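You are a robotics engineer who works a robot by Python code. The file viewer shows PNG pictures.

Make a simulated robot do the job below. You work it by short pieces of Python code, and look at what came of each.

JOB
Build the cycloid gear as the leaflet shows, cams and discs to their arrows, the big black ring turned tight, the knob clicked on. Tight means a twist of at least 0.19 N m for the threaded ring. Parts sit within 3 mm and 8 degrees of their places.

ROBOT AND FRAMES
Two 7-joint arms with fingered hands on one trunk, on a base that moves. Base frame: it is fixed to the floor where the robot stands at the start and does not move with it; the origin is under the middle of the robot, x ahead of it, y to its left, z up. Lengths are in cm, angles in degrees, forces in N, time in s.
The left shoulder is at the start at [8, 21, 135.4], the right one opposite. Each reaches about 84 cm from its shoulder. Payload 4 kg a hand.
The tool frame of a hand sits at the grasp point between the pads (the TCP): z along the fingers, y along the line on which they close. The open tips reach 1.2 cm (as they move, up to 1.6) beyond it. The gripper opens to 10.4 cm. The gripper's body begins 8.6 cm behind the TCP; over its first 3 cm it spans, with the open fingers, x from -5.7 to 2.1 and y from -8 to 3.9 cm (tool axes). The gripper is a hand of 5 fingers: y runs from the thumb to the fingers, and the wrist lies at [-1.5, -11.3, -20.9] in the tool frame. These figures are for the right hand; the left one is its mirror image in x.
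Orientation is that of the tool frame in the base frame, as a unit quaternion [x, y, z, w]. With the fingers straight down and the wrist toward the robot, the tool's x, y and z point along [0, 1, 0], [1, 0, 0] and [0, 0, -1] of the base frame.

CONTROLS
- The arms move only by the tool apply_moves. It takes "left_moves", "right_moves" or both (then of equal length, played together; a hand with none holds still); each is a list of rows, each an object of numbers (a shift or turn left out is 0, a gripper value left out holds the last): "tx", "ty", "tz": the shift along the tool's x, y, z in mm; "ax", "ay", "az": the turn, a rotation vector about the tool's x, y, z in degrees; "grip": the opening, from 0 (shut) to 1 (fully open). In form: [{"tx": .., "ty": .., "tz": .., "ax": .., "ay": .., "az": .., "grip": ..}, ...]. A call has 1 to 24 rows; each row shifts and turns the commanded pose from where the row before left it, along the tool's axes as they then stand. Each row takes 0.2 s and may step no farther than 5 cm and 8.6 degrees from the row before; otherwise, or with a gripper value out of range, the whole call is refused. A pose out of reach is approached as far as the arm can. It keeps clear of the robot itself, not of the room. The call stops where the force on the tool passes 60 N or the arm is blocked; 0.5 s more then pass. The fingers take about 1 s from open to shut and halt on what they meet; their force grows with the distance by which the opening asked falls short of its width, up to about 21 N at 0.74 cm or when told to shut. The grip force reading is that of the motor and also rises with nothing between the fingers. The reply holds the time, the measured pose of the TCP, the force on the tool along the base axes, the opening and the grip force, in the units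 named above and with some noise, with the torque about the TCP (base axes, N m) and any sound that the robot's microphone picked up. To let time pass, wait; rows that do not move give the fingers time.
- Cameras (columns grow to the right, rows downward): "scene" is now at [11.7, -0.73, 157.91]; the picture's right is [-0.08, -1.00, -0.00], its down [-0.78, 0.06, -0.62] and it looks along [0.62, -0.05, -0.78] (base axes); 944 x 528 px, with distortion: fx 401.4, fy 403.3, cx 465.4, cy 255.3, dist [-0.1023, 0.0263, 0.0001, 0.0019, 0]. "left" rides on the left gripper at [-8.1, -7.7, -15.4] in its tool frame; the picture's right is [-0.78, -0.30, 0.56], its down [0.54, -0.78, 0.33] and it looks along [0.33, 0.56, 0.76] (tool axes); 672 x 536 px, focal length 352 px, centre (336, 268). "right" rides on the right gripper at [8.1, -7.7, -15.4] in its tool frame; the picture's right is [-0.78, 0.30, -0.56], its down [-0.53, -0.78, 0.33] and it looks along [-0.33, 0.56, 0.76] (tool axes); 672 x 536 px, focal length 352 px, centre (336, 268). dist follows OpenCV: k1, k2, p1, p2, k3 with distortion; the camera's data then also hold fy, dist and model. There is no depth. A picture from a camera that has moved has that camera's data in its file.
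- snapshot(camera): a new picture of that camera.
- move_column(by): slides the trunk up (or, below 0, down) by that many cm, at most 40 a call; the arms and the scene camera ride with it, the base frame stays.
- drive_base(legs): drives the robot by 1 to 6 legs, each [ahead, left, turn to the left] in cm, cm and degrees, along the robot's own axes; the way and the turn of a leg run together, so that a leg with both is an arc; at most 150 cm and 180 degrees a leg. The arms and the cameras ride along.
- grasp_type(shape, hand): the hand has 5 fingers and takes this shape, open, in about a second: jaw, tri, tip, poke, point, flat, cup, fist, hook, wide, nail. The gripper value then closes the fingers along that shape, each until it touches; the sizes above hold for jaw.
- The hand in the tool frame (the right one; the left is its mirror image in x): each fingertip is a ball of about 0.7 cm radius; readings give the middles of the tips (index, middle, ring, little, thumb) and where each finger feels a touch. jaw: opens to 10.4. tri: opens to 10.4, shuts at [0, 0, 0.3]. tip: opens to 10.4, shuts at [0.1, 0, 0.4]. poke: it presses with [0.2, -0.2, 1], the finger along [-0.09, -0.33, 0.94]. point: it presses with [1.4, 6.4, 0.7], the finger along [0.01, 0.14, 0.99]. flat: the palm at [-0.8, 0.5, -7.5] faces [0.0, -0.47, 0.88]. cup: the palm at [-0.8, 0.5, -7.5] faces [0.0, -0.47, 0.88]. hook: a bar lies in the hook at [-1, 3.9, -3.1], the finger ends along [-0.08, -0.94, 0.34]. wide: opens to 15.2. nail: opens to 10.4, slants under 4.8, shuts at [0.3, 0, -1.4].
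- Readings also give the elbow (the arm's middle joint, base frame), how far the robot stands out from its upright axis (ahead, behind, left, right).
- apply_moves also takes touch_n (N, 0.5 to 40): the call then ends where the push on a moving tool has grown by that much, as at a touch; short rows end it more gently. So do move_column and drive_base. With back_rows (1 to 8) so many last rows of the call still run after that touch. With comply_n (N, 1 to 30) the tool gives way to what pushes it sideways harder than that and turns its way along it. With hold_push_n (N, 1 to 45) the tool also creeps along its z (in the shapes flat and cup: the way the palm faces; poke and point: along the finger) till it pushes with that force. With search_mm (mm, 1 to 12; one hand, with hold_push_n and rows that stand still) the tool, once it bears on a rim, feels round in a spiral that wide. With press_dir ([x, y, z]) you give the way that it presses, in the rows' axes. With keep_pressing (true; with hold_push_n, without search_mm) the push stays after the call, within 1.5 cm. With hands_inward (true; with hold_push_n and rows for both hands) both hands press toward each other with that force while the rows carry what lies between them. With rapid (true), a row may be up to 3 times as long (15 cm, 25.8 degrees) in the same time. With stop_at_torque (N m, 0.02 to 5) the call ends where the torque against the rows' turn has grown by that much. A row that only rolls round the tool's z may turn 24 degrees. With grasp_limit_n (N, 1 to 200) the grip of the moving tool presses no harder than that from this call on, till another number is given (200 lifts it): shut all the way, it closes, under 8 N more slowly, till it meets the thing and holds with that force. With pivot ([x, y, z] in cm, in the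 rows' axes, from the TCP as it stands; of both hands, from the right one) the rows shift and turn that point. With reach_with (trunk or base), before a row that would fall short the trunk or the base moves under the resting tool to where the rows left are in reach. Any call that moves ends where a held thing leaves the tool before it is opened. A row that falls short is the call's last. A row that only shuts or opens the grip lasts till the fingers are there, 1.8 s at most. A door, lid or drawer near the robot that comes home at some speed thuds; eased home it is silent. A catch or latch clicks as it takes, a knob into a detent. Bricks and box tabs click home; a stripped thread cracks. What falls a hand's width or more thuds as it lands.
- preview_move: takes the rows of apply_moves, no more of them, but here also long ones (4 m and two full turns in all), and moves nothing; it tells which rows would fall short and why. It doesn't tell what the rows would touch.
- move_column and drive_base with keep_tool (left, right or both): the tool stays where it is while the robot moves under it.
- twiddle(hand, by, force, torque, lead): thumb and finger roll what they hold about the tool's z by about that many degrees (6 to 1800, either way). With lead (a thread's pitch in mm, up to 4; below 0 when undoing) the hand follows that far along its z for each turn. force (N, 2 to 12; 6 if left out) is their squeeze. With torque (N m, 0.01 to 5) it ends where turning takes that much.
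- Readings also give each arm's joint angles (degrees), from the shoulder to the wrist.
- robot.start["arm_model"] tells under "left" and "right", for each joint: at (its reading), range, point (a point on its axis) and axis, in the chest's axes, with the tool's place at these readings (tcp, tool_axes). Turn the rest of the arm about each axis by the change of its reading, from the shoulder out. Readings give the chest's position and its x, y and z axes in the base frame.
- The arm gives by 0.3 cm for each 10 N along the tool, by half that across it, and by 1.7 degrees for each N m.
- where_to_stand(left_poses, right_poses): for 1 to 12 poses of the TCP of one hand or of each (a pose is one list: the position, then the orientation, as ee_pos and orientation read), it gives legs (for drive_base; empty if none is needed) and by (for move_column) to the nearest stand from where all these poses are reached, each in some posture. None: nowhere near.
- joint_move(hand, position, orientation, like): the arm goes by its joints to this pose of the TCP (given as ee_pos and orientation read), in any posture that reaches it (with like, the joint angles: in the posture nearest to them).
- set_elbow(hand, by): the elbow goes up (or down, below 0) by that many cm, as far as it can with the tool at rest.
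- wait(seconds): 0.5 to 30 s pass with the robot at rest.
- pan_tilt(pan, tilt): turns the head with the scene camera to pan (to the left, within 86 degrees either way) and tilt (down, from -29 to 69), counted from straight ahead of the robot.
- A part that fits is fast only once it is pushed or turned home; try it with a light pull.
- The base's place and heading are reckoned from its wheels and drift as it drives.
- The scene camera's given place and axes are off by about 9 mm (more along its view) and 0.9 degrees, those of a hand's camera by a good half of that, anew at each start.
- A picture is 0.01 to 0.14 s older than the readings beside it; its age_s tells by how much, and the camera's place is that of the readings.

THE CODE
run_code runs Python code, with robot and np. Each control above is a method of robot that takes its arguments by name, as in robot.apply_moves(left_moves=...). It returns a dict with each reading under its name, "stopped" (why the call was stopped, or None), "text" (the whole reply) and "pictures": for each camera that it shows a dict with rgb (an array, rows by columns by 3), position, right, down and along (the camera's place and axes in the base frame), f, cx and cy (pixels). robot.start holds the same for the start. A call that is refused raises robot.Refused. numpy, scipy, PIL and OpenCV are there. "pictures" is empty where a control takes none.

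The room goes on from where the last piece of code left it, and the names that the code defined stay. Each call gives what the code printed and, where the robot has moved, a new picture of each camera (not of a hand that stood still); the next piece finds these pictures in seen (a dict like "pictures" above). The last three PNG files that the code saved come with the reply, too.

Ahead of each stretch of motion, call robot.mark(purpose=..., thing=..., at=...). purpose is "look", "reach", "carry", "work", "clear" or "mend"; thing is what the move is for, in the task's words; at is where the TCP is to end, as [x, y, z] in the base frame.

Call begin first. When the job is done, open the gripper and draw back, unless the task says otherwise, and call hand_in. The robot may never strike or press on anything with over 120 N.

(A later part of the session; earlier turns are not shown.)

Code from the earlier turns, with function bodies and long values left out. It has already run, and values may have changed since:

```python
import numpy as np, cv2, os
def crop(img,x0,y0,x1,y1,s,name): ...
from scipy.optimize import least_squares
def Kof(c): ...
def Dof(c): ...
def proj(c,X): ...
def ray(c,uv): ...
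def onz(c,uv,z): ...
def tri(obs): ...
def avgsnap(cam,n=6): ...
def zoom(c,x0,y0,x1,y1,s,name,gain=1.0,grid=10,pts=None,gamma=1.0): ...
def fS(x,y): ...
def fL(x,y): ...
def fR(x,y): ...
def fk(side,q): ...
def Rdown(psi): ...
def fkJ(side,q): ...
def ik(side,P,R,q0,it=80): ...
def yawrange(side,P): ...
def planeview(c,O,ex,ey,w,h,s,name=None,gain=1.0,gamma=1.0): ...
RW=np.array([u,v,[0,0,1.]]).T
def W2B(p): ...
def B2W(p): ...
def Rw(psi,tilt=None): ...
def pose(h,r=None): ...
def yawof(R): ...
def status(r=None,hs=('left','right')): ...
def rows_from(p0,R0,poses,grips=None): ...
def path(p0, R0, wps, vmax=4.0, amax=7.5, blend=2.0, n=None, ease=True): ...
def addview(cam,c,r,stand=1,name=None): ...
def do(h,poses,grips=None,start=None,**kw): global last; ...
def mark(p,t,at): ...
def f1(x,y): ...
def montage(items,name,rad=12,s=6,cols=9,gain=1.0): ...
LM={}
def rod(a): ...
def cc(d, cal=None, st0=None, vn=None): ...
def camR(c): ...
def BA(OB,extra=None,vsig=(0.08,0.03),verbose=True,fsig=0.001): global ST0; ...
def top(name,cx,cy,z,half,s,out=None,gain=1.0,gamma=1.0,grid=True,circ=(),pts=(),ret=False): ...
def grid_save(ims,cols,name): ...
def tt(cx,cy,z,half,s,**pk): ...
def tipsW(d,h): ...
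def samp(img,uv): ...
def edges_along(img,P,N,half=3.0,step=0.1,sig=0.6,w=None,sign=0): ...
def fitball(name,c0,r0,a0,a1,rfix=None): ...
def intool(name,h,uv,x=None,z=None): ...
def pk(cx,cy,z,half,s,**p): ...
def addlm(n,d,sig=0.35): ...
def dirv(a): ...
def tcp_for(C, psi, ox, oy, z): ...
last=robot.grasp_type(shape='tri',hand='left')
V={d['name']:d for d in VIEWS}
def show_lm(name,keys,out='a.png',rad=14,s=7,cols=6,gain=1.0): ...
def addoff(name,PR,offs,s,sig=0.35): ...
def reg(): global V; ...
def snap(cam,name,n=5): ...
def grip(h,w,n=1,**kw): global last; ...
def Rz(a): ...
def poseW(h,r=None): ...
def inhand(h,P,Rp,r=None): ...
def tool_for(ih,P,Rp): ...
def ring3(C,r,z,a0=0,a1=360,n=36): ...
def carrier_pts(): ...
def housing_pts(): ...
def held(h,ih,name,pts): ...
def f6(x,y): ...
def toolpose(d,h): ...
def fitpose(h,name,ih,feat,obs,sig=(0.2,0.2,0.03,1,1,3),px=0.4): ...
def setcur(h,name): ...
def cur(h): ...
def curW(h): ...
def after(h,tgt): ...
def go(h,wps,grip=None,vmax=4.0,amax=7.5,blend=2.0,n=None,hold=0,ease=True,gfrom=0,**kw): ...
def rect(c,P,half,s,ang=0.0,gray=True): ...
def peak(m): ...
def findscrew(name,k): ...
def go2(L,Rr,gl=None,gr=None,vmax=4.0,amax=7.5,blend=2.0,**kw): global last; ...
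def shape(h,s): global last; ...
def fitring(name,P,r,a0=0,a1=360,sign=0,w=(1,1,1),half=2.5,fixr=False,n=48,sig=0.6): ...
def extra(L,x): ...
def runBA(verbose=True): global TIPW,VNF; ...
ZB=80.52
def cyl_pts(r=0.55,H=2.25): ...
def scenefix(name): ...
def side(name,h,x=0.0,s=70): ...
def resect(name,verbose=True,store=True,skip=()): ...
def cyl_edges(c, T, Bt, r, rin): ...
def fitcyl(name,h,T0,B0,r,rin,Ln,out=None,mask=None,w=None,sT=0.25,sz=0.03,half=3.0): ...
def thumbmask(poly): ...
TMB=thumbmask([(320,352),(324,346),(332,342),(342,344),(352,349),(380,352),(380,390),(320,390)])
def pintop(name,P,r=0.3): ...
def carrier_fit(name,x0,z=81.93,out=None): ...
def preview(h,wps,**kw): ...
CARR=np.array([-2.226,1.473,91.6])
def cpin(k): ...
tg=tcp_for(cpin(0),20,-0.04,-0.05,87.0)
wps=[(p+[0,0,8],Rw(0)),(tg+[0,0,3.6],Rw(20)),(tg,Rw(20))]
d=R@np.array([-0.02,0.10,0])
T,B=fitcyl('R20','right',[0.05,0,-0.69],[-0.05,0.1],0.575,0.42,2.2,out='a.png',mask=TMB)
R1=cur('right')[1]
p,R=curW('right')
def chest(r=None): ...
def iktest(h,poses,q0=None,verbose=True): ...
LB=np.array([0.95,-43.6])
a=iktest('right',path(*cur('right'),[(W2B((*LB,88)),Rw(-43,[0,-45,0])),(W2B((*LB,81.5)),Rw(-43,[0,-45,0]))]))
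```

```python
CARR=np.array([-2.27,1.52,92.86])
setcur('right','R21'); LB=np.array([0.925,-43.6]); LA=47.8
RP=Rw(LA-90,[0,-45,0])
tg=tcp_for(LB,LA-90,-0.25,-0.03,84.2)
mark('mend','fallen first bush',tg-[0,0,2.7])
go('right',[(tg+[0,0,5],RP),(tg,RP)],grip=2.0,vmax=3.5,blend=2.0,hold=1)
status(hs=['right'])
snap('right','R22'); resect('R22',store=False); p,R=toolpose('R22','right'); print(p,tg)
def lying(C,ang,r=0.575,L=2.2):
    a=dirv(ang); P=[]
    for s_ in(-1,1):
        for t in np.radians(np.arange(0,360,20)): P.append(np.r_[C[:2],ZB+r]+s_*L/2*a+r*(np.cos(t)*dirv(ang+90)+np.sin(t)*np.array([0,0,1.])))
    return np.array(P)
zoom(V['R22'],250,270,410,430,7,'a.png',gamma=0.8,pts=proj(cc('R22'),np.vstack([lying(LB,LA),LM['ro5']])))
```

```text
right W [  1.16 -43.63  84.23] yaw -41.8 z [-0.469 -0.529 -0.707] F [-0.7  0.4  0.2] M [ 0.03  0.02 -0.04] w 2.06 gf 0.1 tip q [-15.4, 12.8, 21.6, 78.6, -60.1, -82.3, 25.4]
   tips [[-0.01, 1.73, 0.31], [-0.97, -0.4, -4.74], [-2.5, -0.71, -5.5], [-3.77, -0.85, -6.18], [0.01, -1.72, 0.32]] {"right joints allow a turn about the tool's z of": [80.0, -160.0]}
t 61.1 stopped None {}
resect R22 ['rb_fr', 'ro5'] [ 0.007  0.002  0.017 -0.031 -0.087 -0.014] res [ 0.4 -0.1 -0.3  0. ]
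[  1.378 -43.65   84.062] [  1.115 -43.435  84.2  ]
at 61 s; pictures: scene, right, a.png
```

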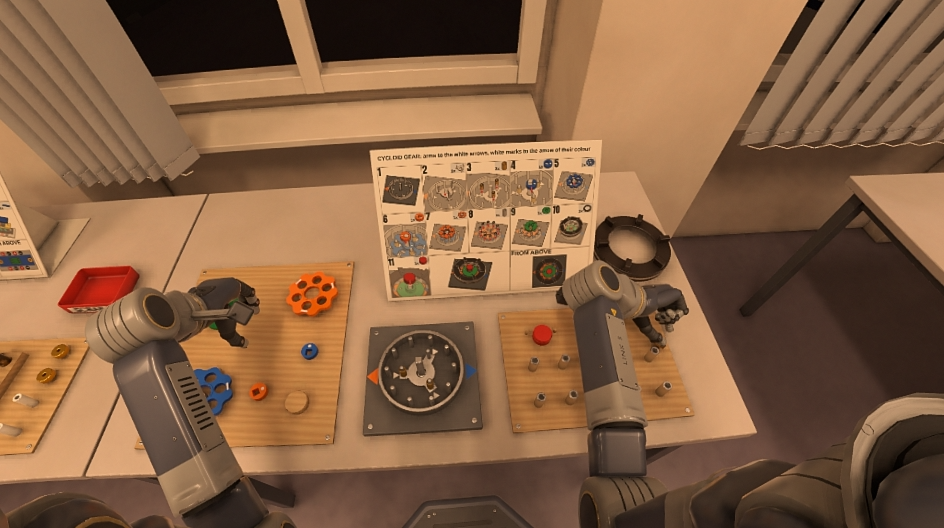

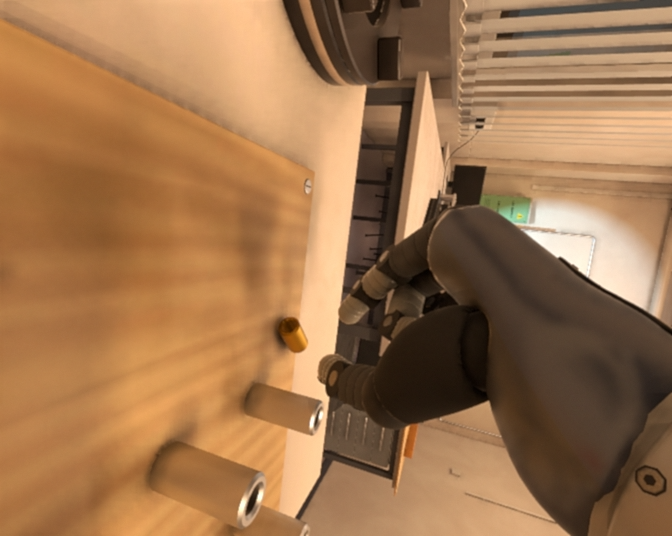

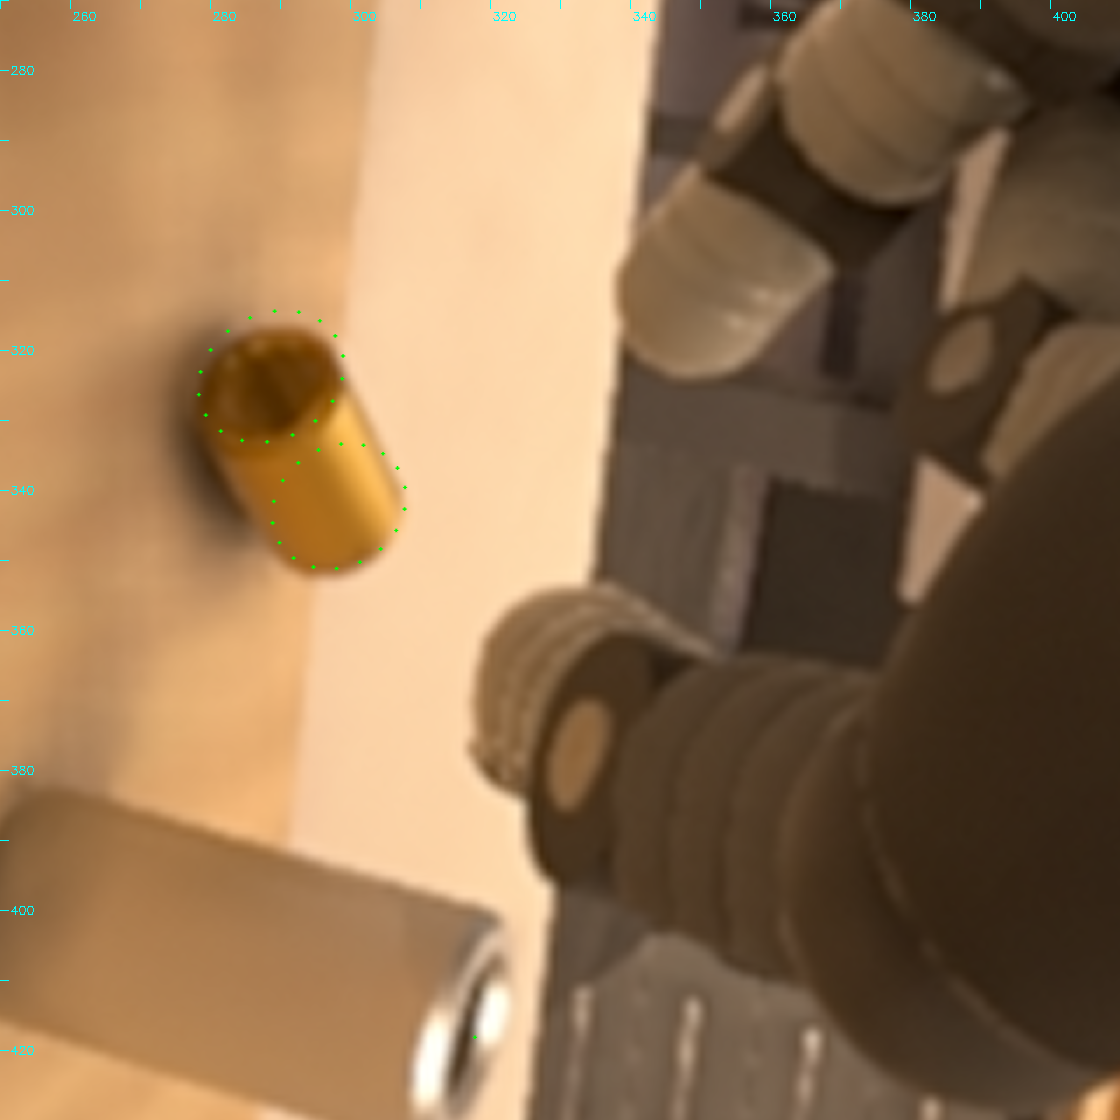

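```python
setcur('right','R22'); p,R=curW('right'); R1=cur('right')[1]
LBv=LB-0.06*dirv(LA-90)[:2]
tg=tcp_for(LBv,LA-90,-0.25,0.0,81.40)
go('right',[(tg+[0,0,1.6],R1),(tg,R1)],vmax=0.5,blend=0.1,touch_n=2.5,ease=False)
status(hs=['right'])
snap('right','R23'); resect('R23',store=False); p,R=toolpose('R23','right'); print(p,tg,tipsW('R23','right')[[0,4]])
snap('scene','S23'); scenefix('S23')
zoom(V['R23'],270,270,430,430,7,'a.png',gamma=0.8,pts=proj(cc('R23'),np.vstack([lying(LBv,LA),LM['ro5'],tipsW('R23','right')[[0,4]]])))
top('S23',*LB,81.1,6,70,'b.png',gamma=0.8,pts=tipsW('R23','right')[[0,4],:2])
```

```text
right W [  0.92 -43.37  81.79] yaw -41.8 z [-0.469 -0.529 -0.707] F [-0.2  0.4  0.5] M [-0.   -0.01  0.02] w 2.06 gf 0.0 tip q [-15.4, 12.0, 21.3, 74.7, -60.4, -80.2, 29.5]
   tips [[-0.01, 1.73, 0.31], [-0.97, -0.4, -4.74], [-2.5, -0.71, -5.5], [-3.77, -0.85, -6.18], [0.01, -1.72, 0.32]] {'right_touch': [[0.3, 1.94, 1.24], None, None, None, None], "right joints allow a turn about the tool's z of": [80.0, -150.0]}
t 62.7 stopped None {}
no marks R23
[  0.949 -43.307  81.749] [  1.048 -43.374  81.4  ] [[  2.084 -44.633  81.544]
 [ -0.476 -42.32   81.509]]
scene shift [ 0.07 -0.16]
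at 63 s; pictures: scene, right, a.png, b.png
```

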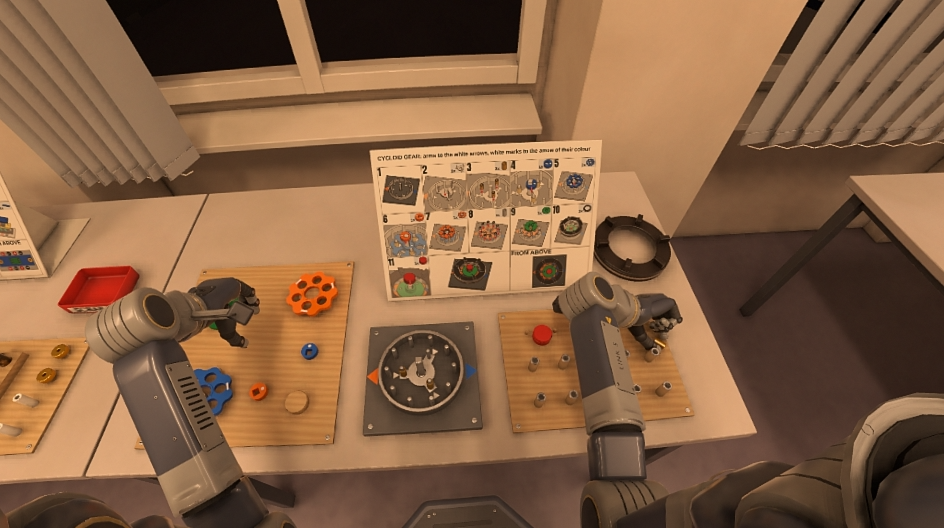

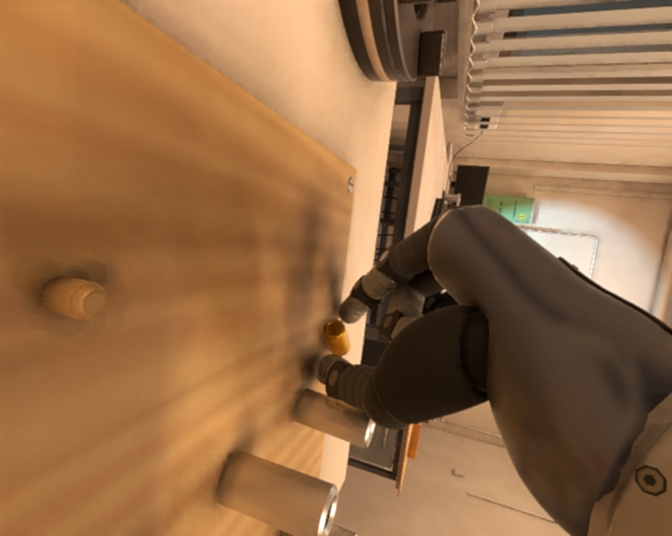

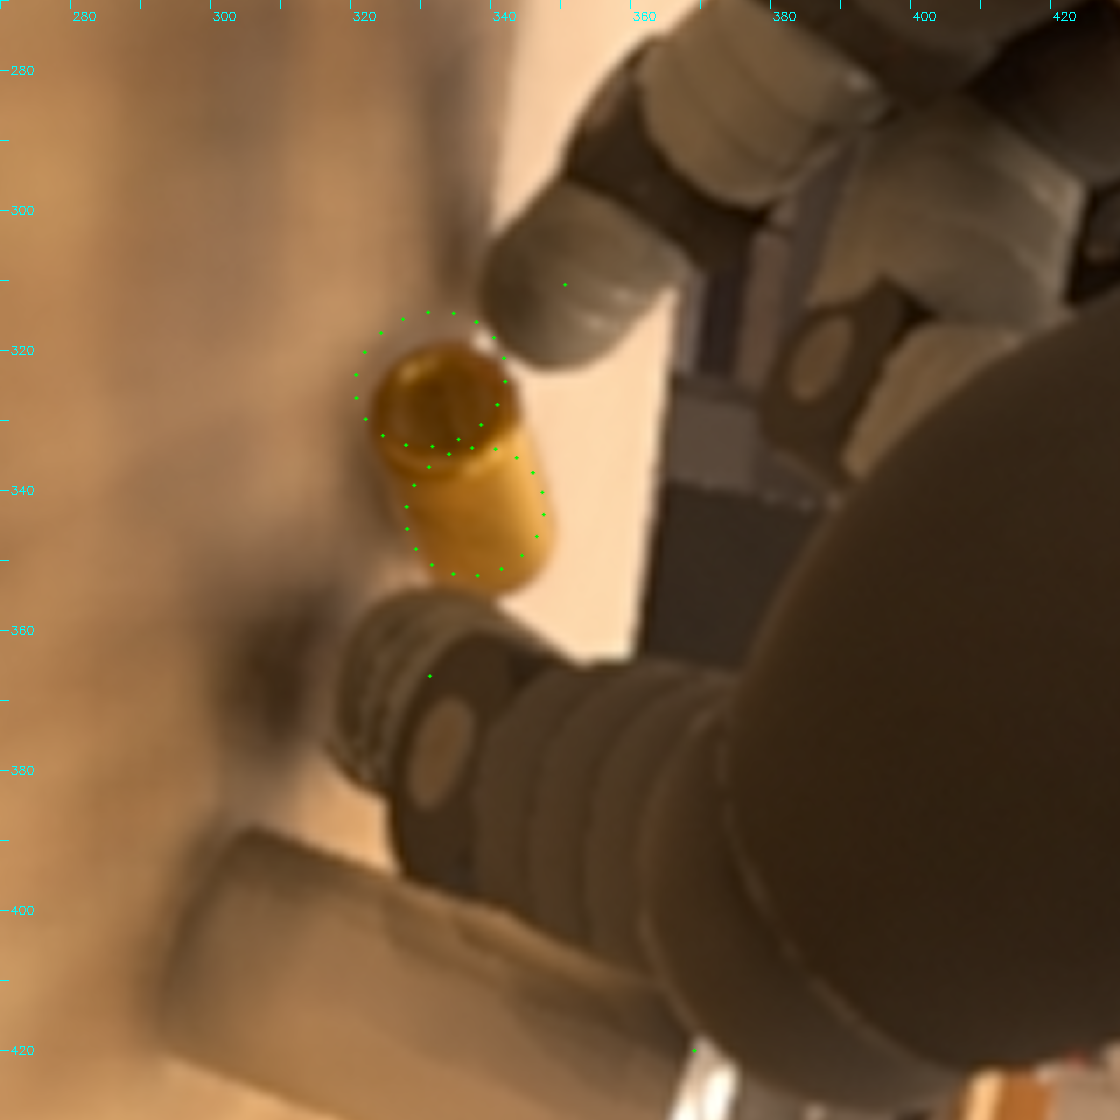

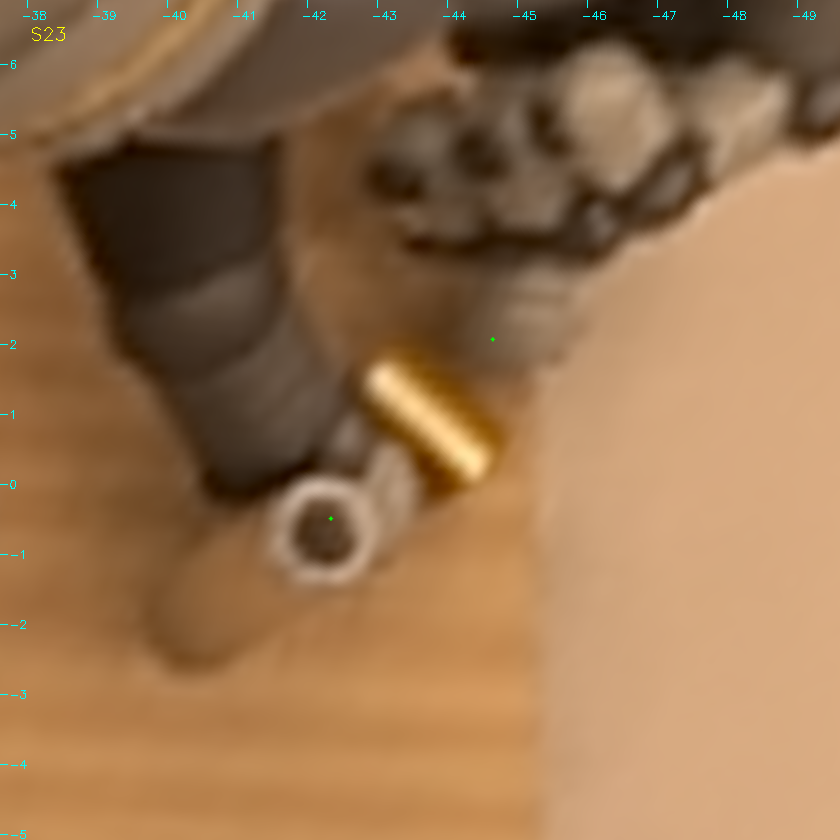

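```python
p,R=curW('right'); R1=cur('right')[1]
go('right',[(p-0.14*dirv(LA-90)+[0,0,-0.15],R1)],n=1,hold=1)
status(hs=['right'])
grip('right',0,grasp_limit_n=4)
status(hs=['right'])
snap('right','R24'); p,R=toolpose('R24','right'); print(p)
zoom(V['R24'],290,280,400,390,10,'a.png',gamma=0.8,pts=proj(cc('R24'),np.vstack([lying(LBv,LA),tipsW('R24','right')[[0,4]]])))
```

```text
right W [  0.85 -43.33  81.63] yaw -42.0 z [-0.471 -0.529 -0.706] F [ 1.2 -0.7  2.8] M [-0.03 -0.01  0.02] w 2.06 gf 0.0 tip q [-15.5, 11.8, 21.3, 74.8, -60.4, -80.2, 29.8]
   tips [[-0.01, 1.73, 0.31], [-0.97, -0.4, -4.74], [-2.5, -0.71, -5.5], [-3.77, -0.85, -6.18], [0.01, -1.72, 0.32]] {'right_touch': [[0.34, 1.89, 1.24], None, None, None, [0.23, -2.11, 1.17]], "right joints allow a turn about the tool's z of": [80.0, -150.0]}
t 63.2 stopped None {}
right W [  0.86 -43.19  81.64] yaw -41.8 z [-0.467 -0.531 -0.707] F [ 2.8 -0.6  4.9] M [-0.09 -0.03  0.05] w 0.52 gf 1.2 tip q [-15.5, 11.8, 21.2, 74.8, -60.5, -80.2, 29.8]
   tips [[0.02, 1.17, 0.52], [-0.97, -0.4, -4.74], [-2.5, -0.71, -5.5], [-3.77, -0.85, -6.18], [0.0, -1.2, 0.28]] {'right_mean force': [1.17, -0.6, 3.65], 'right_touch': [[0.33, 1.24, 1.18], None, None, None, [0.09, -0.58, 0.48]], "right joints allow a turn about the tool's z of": [80.0, -150.0]}
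t 63.9 stopped None {}
[  0.928 -43.298  81.721]
at 64 s; pictures: scene, right, a.png
```

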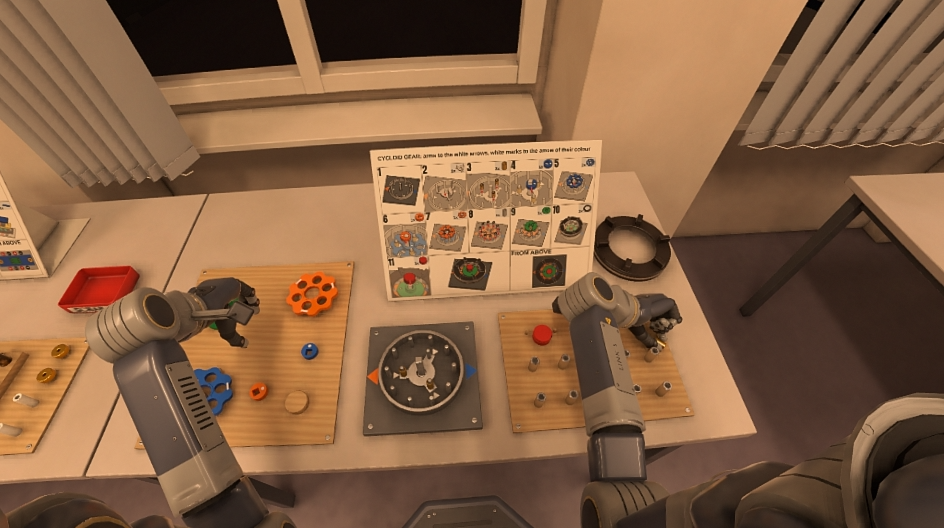

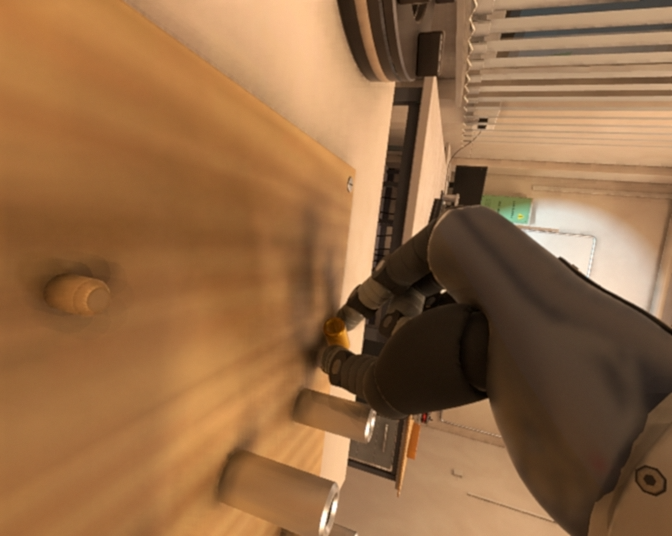

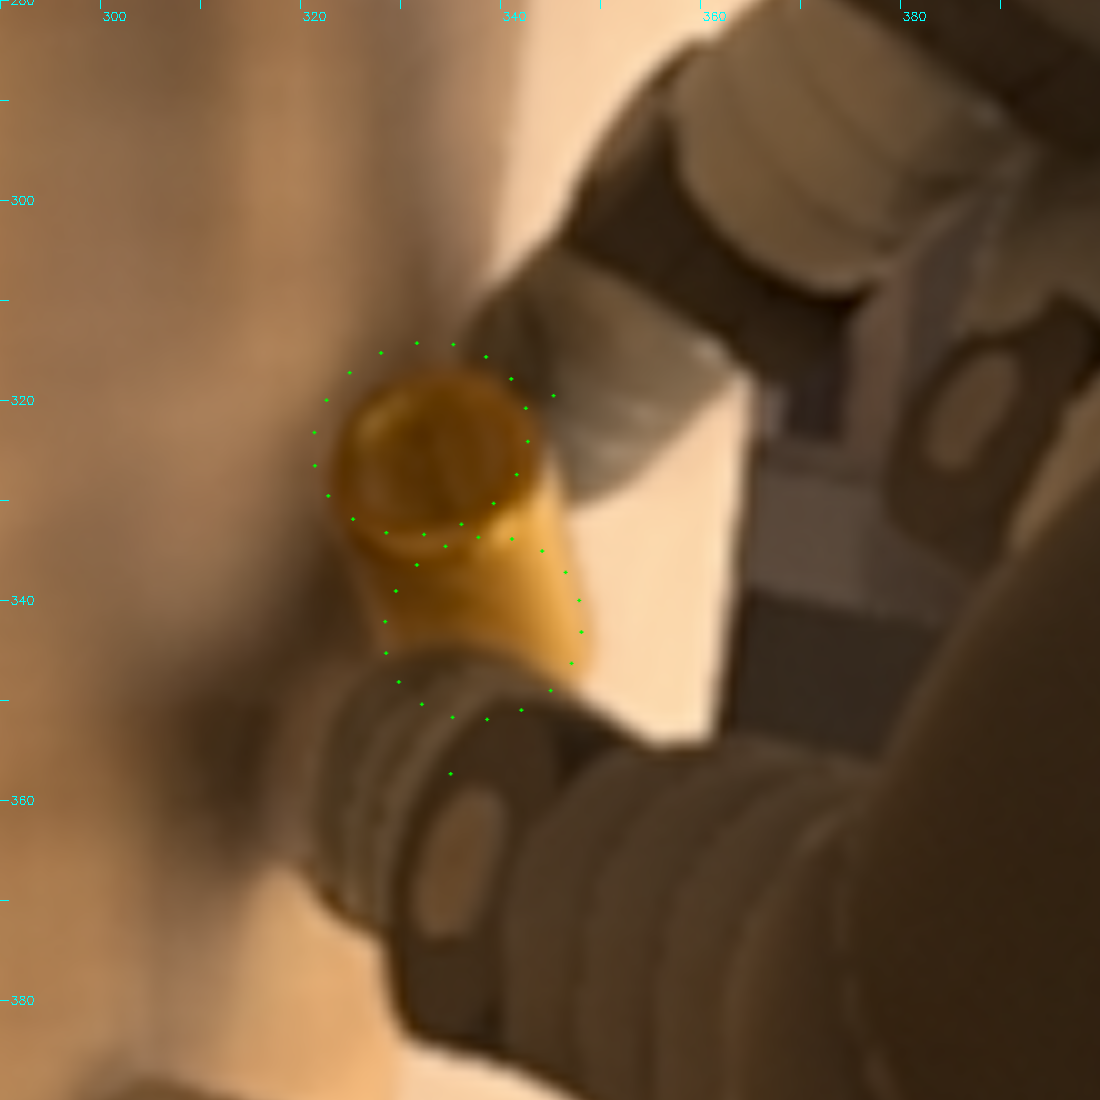

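```python
last=robot.apply_moves(right_moves=[{},{},{}]); status(hs=['right'])
if last['right_finger_force']>2.5:
    p,R=curW('right'); R1=cur('right')[1]
    go('right',[(p+[0,0,1.8],R1)],vmax=0.5)
    status(hs=['right'])
snap('right','R25'); p,R=toolpose('R25','right'); print(p)
zoom(V['R25'],290,280,400,390,10,'a.png',gamma=0.8,pts=proj(cc('R25'),np.vstack([tipsW('R25','right')[[0,4]]])))
```

```text
right W [  0.83 -43.2   81.67] yaw -41.8 z [-0.468 -0.534 -0.704] F [ 0.9 -1.1  5.2] M [-0.07 -0.06 -0.02] w 0.56 gf 4.1 tip q [-15.5, 11.8, 21.2, 74.9, -60.6, -80.2, 29.8]
   tips [[0.14, 1.02, 0.41], [-0.92, -0.23, -5.36], [-2.5, -0.75, -6.08], [-3.65, -0.76, -6.79], [0.0, -1.2, 0.28]] {'right_mean force': [1.2, -0.84, 4.77], 'right_touch': [[0.27, 0.87, 1.01], None, None, None, [0.13, -0.56, 0.4]], "right joints allow a turn about the tool's z of": [80.0, -150.0]}
t 64.9 stopped None {}
right W [  0.87 -43.2   83.32] yaw -41.9 z [-0.471 -0.528 -0.706] F [-0.9  0.6 -0.3] M [ 0.    0.01 -0.03] w 0.52 gf 2.9 tip q [-15.7, 11.9, 21.1, 78.1, -59.8, -82.2, 27.0]
   tips [[0.1, 0.93, 0.5], [-0.92, -0.36, -5.46], [-2.46, -0.56, -6.12], [-3.65, -0.68, -6.7], [0.0, -1.23, 0.26]] {'right_touch': [[0.03, 0.41, 0.55], None, None, None, [0.18, -0.62, 0.44]], "right joints allow a turn about the tool's z of": [80.0, -160.0]}
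t 66.4 stopped None {}
[  1.017 -43.197  83.442]
at 66 s; pictures: scene, right, a.png
```

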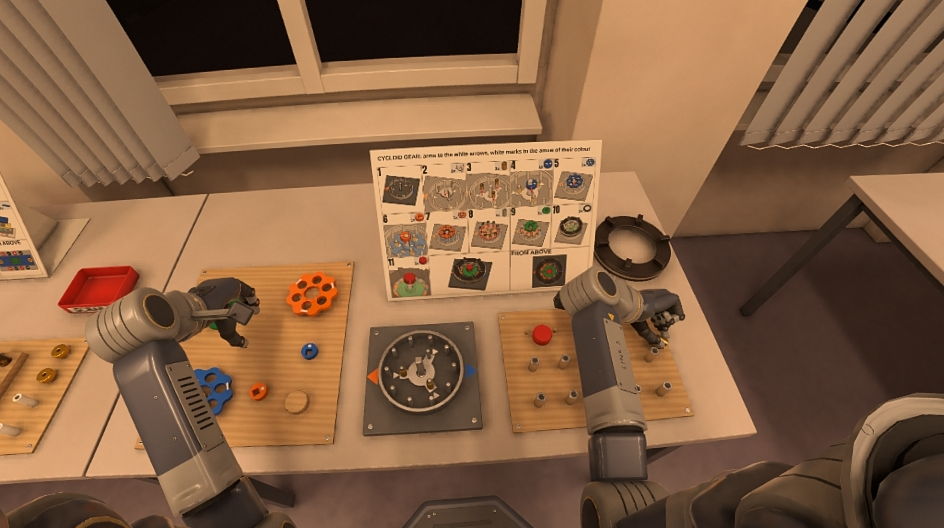

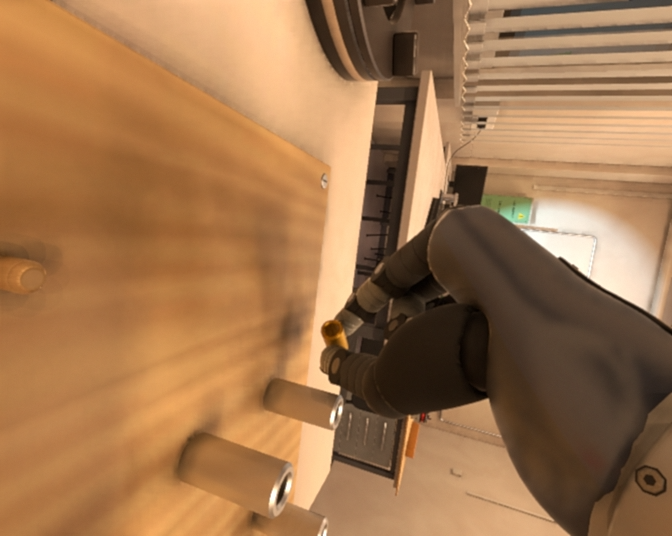

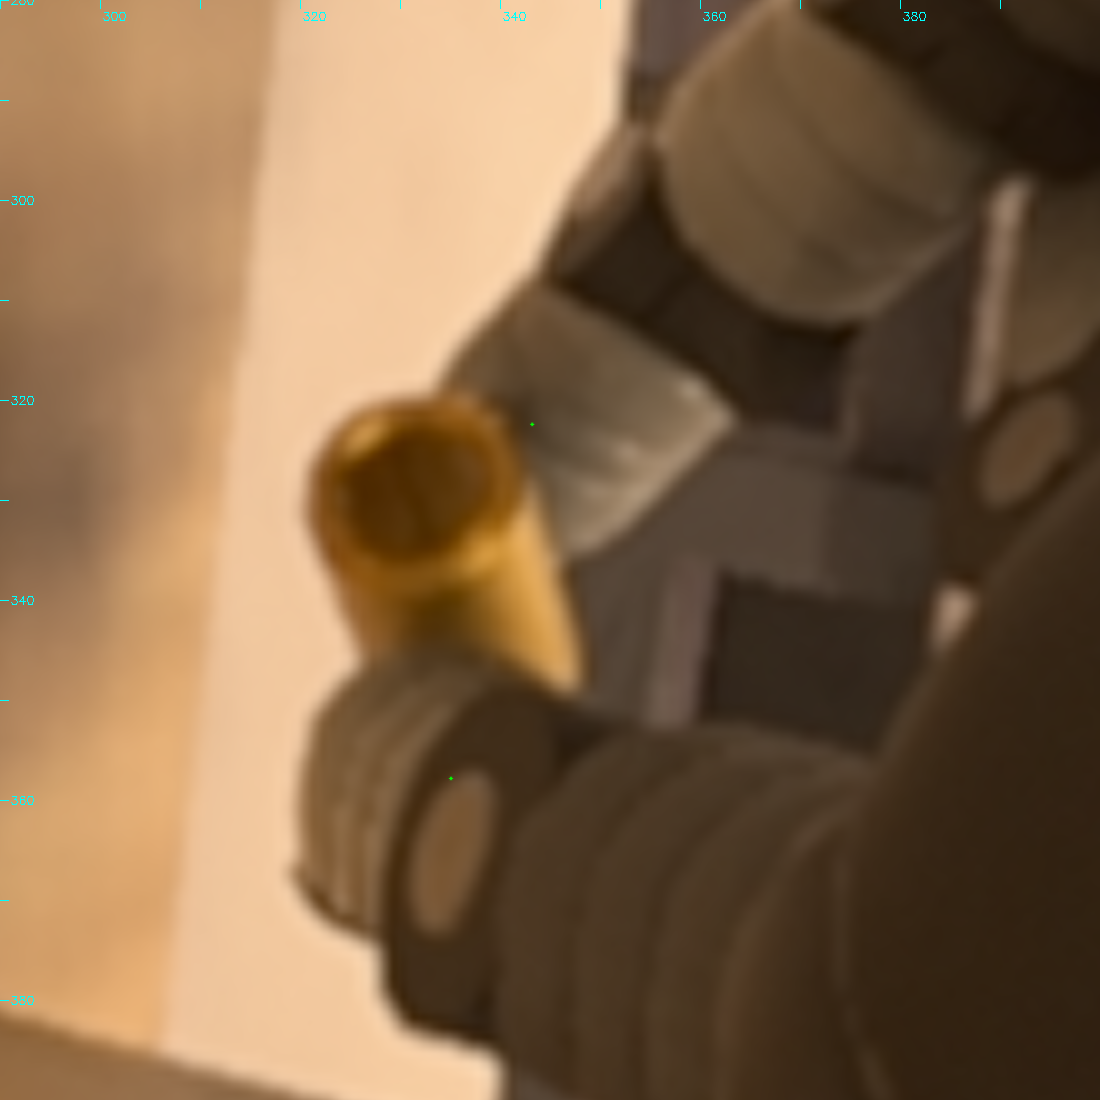

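```python
def fitcyl2(names,h,C0,A0,r,rin,Ln,out=None,masks={},sC=(0.15,0.15,0.15),sA=0.12,half=3.0,w=None):
    C0=np.array(C0,float); A0=np.array(A0,float)/np.linalg.norm(A0); e1=np.cross(A0,[0,1,0]); e1/=np.linalg.norm(e1); e2=np.cross(A0,e1)
    def ends(x):
        A=A0+x[3]*e1+x[4]*e2; A/=np.linalg.norm(A); C=C0+x[0]*e1+x[1]*e2+x[2]*A0; return C+A*Ln/2,C-A*Ln/2
    p,R=toolpose(names[0],h); cs=[cc(n) for n in names]; x=np.zeros(5)
    def model(x,c):
        T,B=ends(x); P,Tn,L=cyl_edges(c,p+R@T,p+R@B,r,rin); U=proj(c,P); t=proj(c,P+0.01*Tn)-U
        N=np.c_[t[:,1],-t[:,0]]; return U,N/np.linalg.norm(N,axis=1)[:,None],L
    for it in range(5):
        D=[]
        for n,c in zip(names,cs):
            U,N,L=model(x,c); E,m,ok=edges_along(c['f32'],U,N,half=half if it<2 else 1.6,w=w)
            if n in masks: ok&=~masks[n](U)
            D.append((c,E,N,np.clip(m/6,0,1)*ok*np.array([0.7,0.7,1,1])[L]))
        f=lambda y:np.concatenate([wt*np.sum((model(y,c)[0]-E)*N,1)/0.5 for c,E,N,wt in D]+[y/np.r_[sC,sA,sA]])
        x=least_squares(f,x,loss='cauchy').x
    if out:
        ims=[]
        for n,(c,E,N,wt) in zip(names,D):
            U=model(x,c)[0]; mid=U.mean(0); hw=max(14,abs(U-mid).max()*1.3+8)
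            ims.append(zoom(V[n],mid[0]-hw,mid[1]-hw,mid[0]+hw,mid[1]+hw,700/(2*hw),None,gamma=0.7,pts=U[wt>0.15]))
        grid_save(ims,len(ims),out)
    return ends(x)
TMB2=thumbmask([(320,352),(324,347),(331,344),(338,345),(346,349),(354,353),(380,354),(380,390),(320,390)])
T,B=fitcyl2(['R25'],'right',[0.24,-0.05,0.57],[0.707,0,-0.707],0.575,0.42,2.2,out='b.png',masks={'R25':TMB2},sC=(0.15,0.15,0.08)); print(T,B,(T-B)/2.2)
setcur('right','R25'); p,R=curW('right')
RQ=Rw(20,[0,45,0]); tg=cpin(2)+[0,0,0.7]-(RW.T@RQ)@B
print(cpin(2),tg)
mark('carry','first bush onto the far right carrier pin',tg-[0,0,1.9])
go('right',[(p+[0,0,5.5],cur('right')[1]),(tg+[0,0,3.0],RQ),(tg,RQ)],vmax=3.0,amax=7.0,blend=1.5,hold=1)
status(hs=['right'])
snap('right','R26'); resect('R26'); snap('scene','S26'); scenefix('S26'); p,R=toolpose('R26','right'); print(p,tg)
T,B=fitcyl2(['R26'],'right',(T+B)/2,T-B,0.575,0.42,2.2,out='a.png',masks={'R26':TMB2},sC=(0.15,0.15,0.08)); print(T,B,(T-B)/2.2,p+R@T,p+R@B)
```

```text
[ 1.08  -0.218 -0.345] [-0.468 -0.201  1.218] [ 0.703 -0.008 -0.711]
[ 0.489  0.106 85.02 ] [ 0.859 -0.324 86.912]
right W [ 1.12 -0.39 86.62] yaw 19.8 z [-0.239  0.662 -0.71 ] F [0.2 0.1 0.5] M [0.01 0.01 0.  ] w 0.52 gf 3.2 tip q [-26.6, 1.7, 15.8, 90.4, 47.2, -60.2, -4.9]
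   tips [[0.1, 0.93, 0.5], [-0.92, -0.36, -5.46], [-2.46, -0.56, -6.12], [-3.65, -0.68, -6.7], [0.0, -1.23, 0.26]] {'right_touch': [[0.04, 0.42, 0.54], None, None, None, [0.21, -0.7, 0.42]], "right joints allow a turn about the tool's z of": [110.0, -150.0]}
t 70.8 stopped None {}
resect R26 ['h_fl', 'h_nl', 'lb_nr'] [-0.012 -0.016  0.005 -0.102  0.057 -0.04 ] res [ 0.1  0.6 -0.  -0.1 -0.1  0.1]
scene shift [ 0.13 -0.2 ]
[ 0.96  -0.386 86.7  ] [ 0.859 -0.324 86.912]
[0.321 0.495 1.211] [-1.385  0.228  2.574] [ 0.776  0.121 -0.619] [ 1.058  0.799 86.067] [ 0.891  0.472 83.897]
at 71 s; pictures: scene, right, b.png, a.png
```

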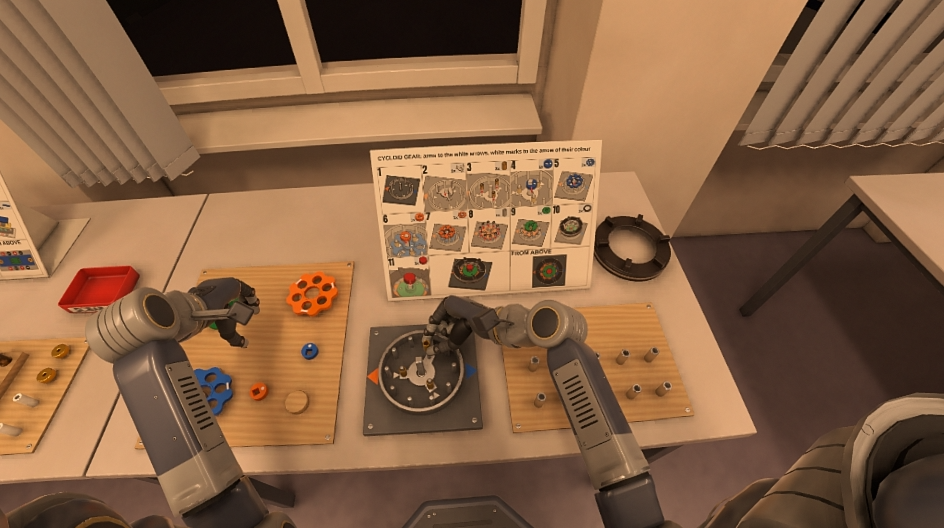

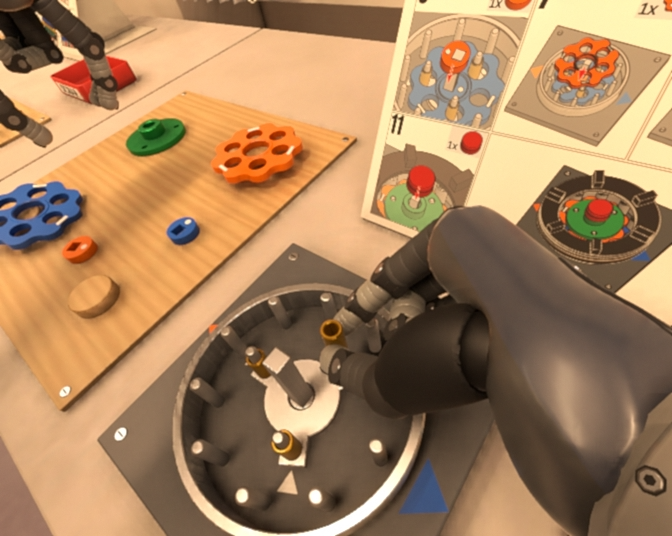

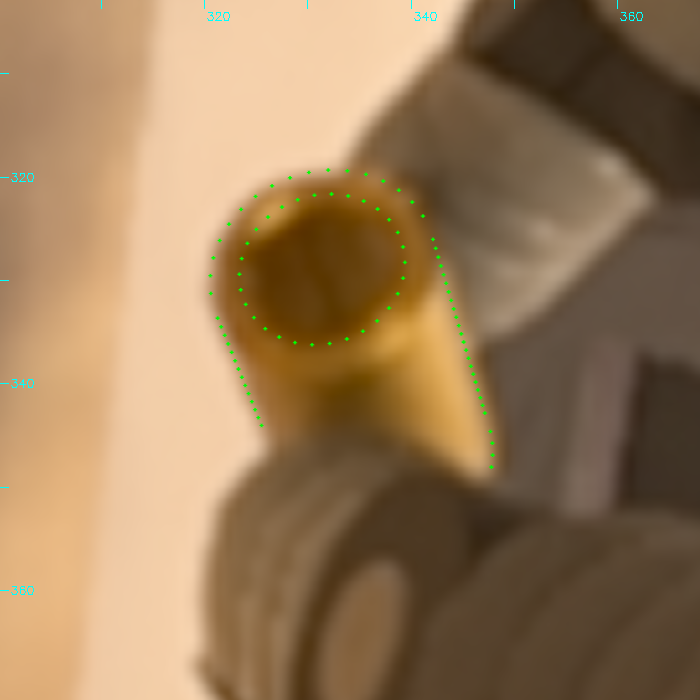

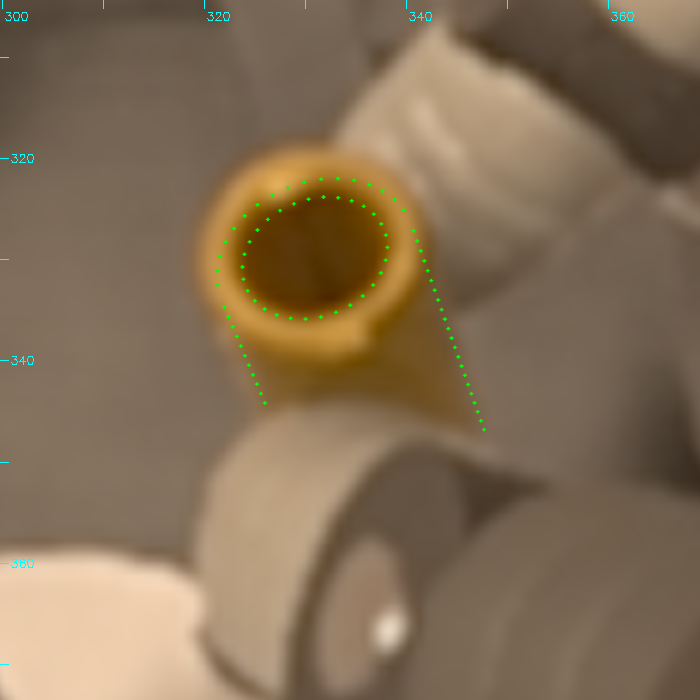

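```python
p,R=toolpose('R26','right')
T0=np.array([1.03,-0.18,-0.25]);B0=np.array([-0.52,-0.16,1.31])
Tw=p+R@T0; Bw=p+R@B0; print(Tw,Bw)
f=fitring('R26',Tw,0.42,sign=1); g=fitring('R26',Tw,0.58,a0=20,a1=200,sign=-1); print(f[:3],g[:3])
print(carrier_fit('R26',CARR))
P=np.vstack([ring3(Tw,0.575,Tw[2],n=12),ring3(Bw,0.575,Bw[2],n=12),cpin(0),cpin(1),cpin(2),cpin(2)-[0,0,3.07]])
grid_save([zoom(V['S26'],405,322,450,367,16,None,gamma=0.6),zoom(V['S26'],405,322,450,367,16,None,gamma=0.6,pts=proj(cc('S26'),P))],2,'a.png')
zoom(V['R26'],230,300,390,480,6,'b.png',gamma=0.7,pts=proj(cc('R26'),P))
```

```text
[ 0.603  0.075 87.603] [ 0.621  0.08  85.404]
(array([ 0.584,  0.109, 87.603]), np.float64(0.4044975672588119), np.float64(0.010636961109775162)) (array([ 0.605,  0.134, 87.603]), np.float64(0.5656987676252853), np.float64(0.005321798766631747))
[-2.267  1.487 92.727]
at 71 s; pictures: a.png, b.png
```

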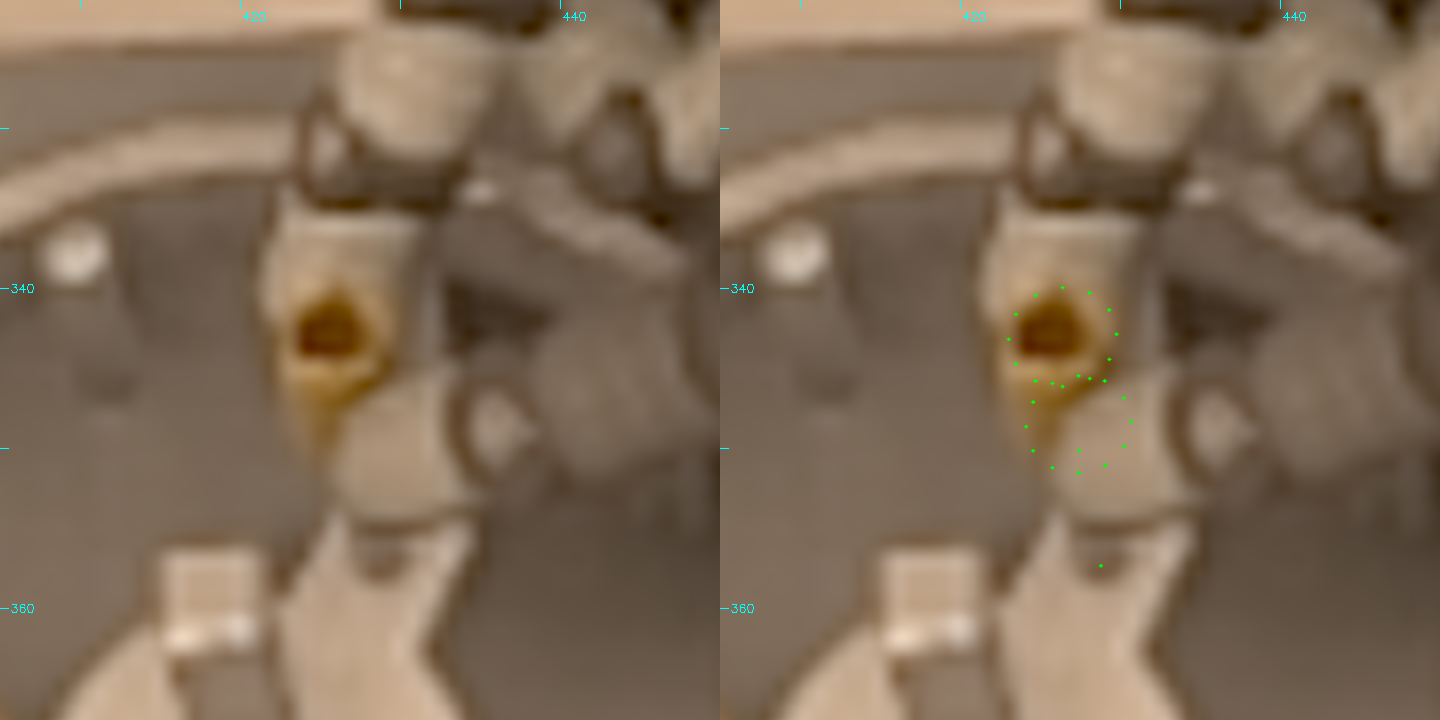

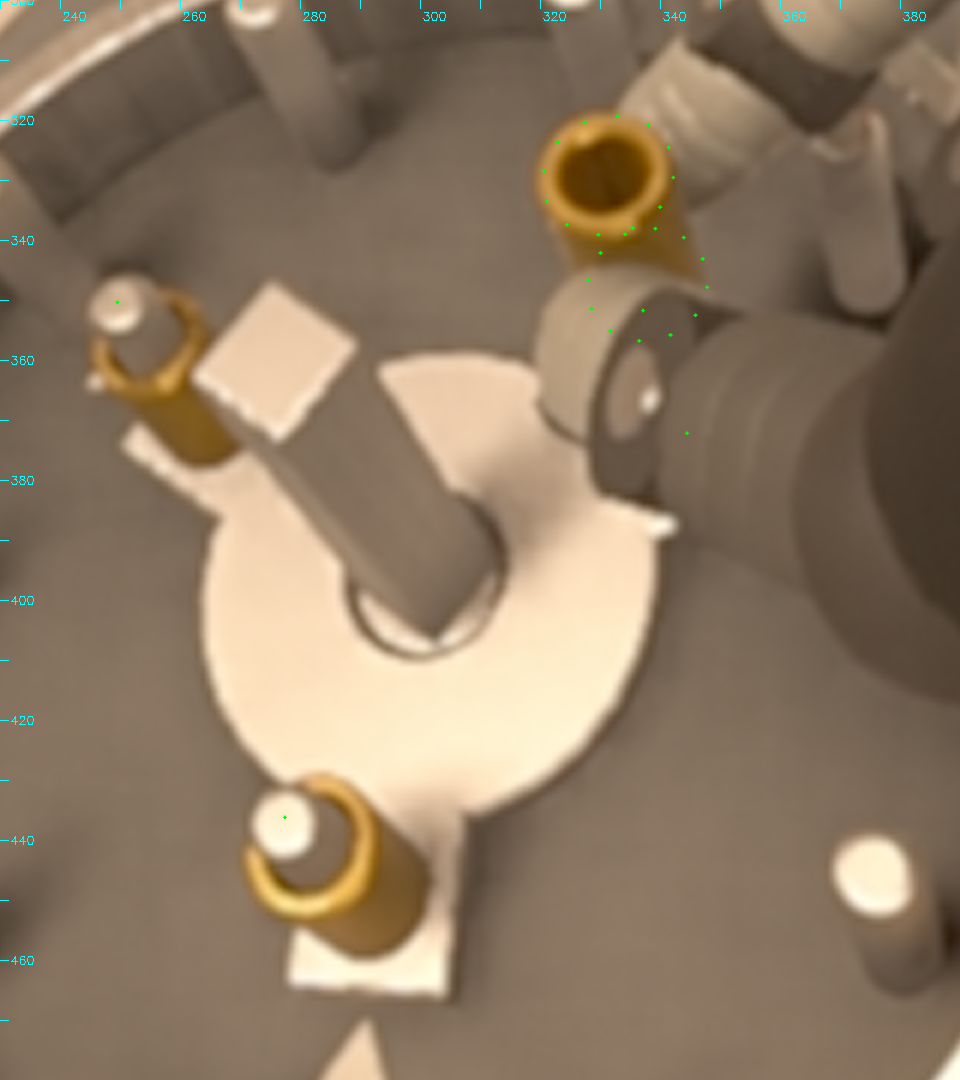

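```python
setcur('right','R26'); p,R=curW('right'); R1=cur('right')[1]
d=np.array([-0.13,-0.07,0])
go('right',[(p+d+[0,0,-0.08],R1),(p+d+[0,0,-1.15],R1)],vmax=0.2,blend=0.03,touch_n=2.0,ease=False)
status(hs=['right'])
snap('right','R27'); resect('R27'); snap('scene','S27'); scenefix('S27'); p,R=toolpose('R27','right'); print(p)
Tw=p+R@T0; Bw=p+R@B0; print(Tw,Bw)
f=fitring('R27',Tw,0.42,sign=1); print(f[:3]); x=carrier_fit('R27',CARR); print(x)
P=np.vstack([ring3(Tw,0.575,Tw[2],n=12),ring3(Bw,0.575,Bw[2],n=12),cpin(0),cpin(1),cpin(2),cpin(2)-[0,0,3.07]])
grid_save([zoom(V['S27'],405,322,450,367,16,None,gamma=0.6),zoom(V['R27'],300,300,380,380,9,None,gamma=0.7,pts=proj(cc('R27'),P))],2,'a.png')
```

```text
right W [ 0.68 -0.49 85.54] yaw 19.7 z [-0.237  0.663 -0.71 ] F [ 0.9  0.8 -0.2] M [-0.02 -0.02 -0.01] w 0.52 gf 2.6 tip q [-26.5, 0.9, 15.8, 89.1, 48.3, -58.7, -6.7]
   tips [[0.1, 0.93, 0.5], [-0.92, -0.36, -5.46], [-2.46, -0.56, -6.12], [-3.65, -0.68, -6.7], [0.0, -1.23, 0.26]] {'right_touch': [[0.09, 0.42, 0.61], None, None, None, [0.24, -0.68, 0.43]], "right joints allow a turn about the tool's z of": [120.0, -150.0]}
t 72.6 stopped None {}
resect R27 ['h_nl', 'lb_nr'] [ 0.007 -0.008  0.008 -0.044 -0.065 -0.017] res [ 0.  -0.  -0.1 -0.1]
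scene shift [ 0.16 -0.18]
[ 0.722 -0.533 85.57 ]
[ 0.365 -0.071 86.473] [ 0.381 -0.069 84.274]
(array([ 0.343, -0.03 , 86.473]), np.float64(0.40507244477231275), np.float64(0.010327174070027895))
[-2.292  1.499 92.142]
at 73 s; pictures: scene, right, a.png
```

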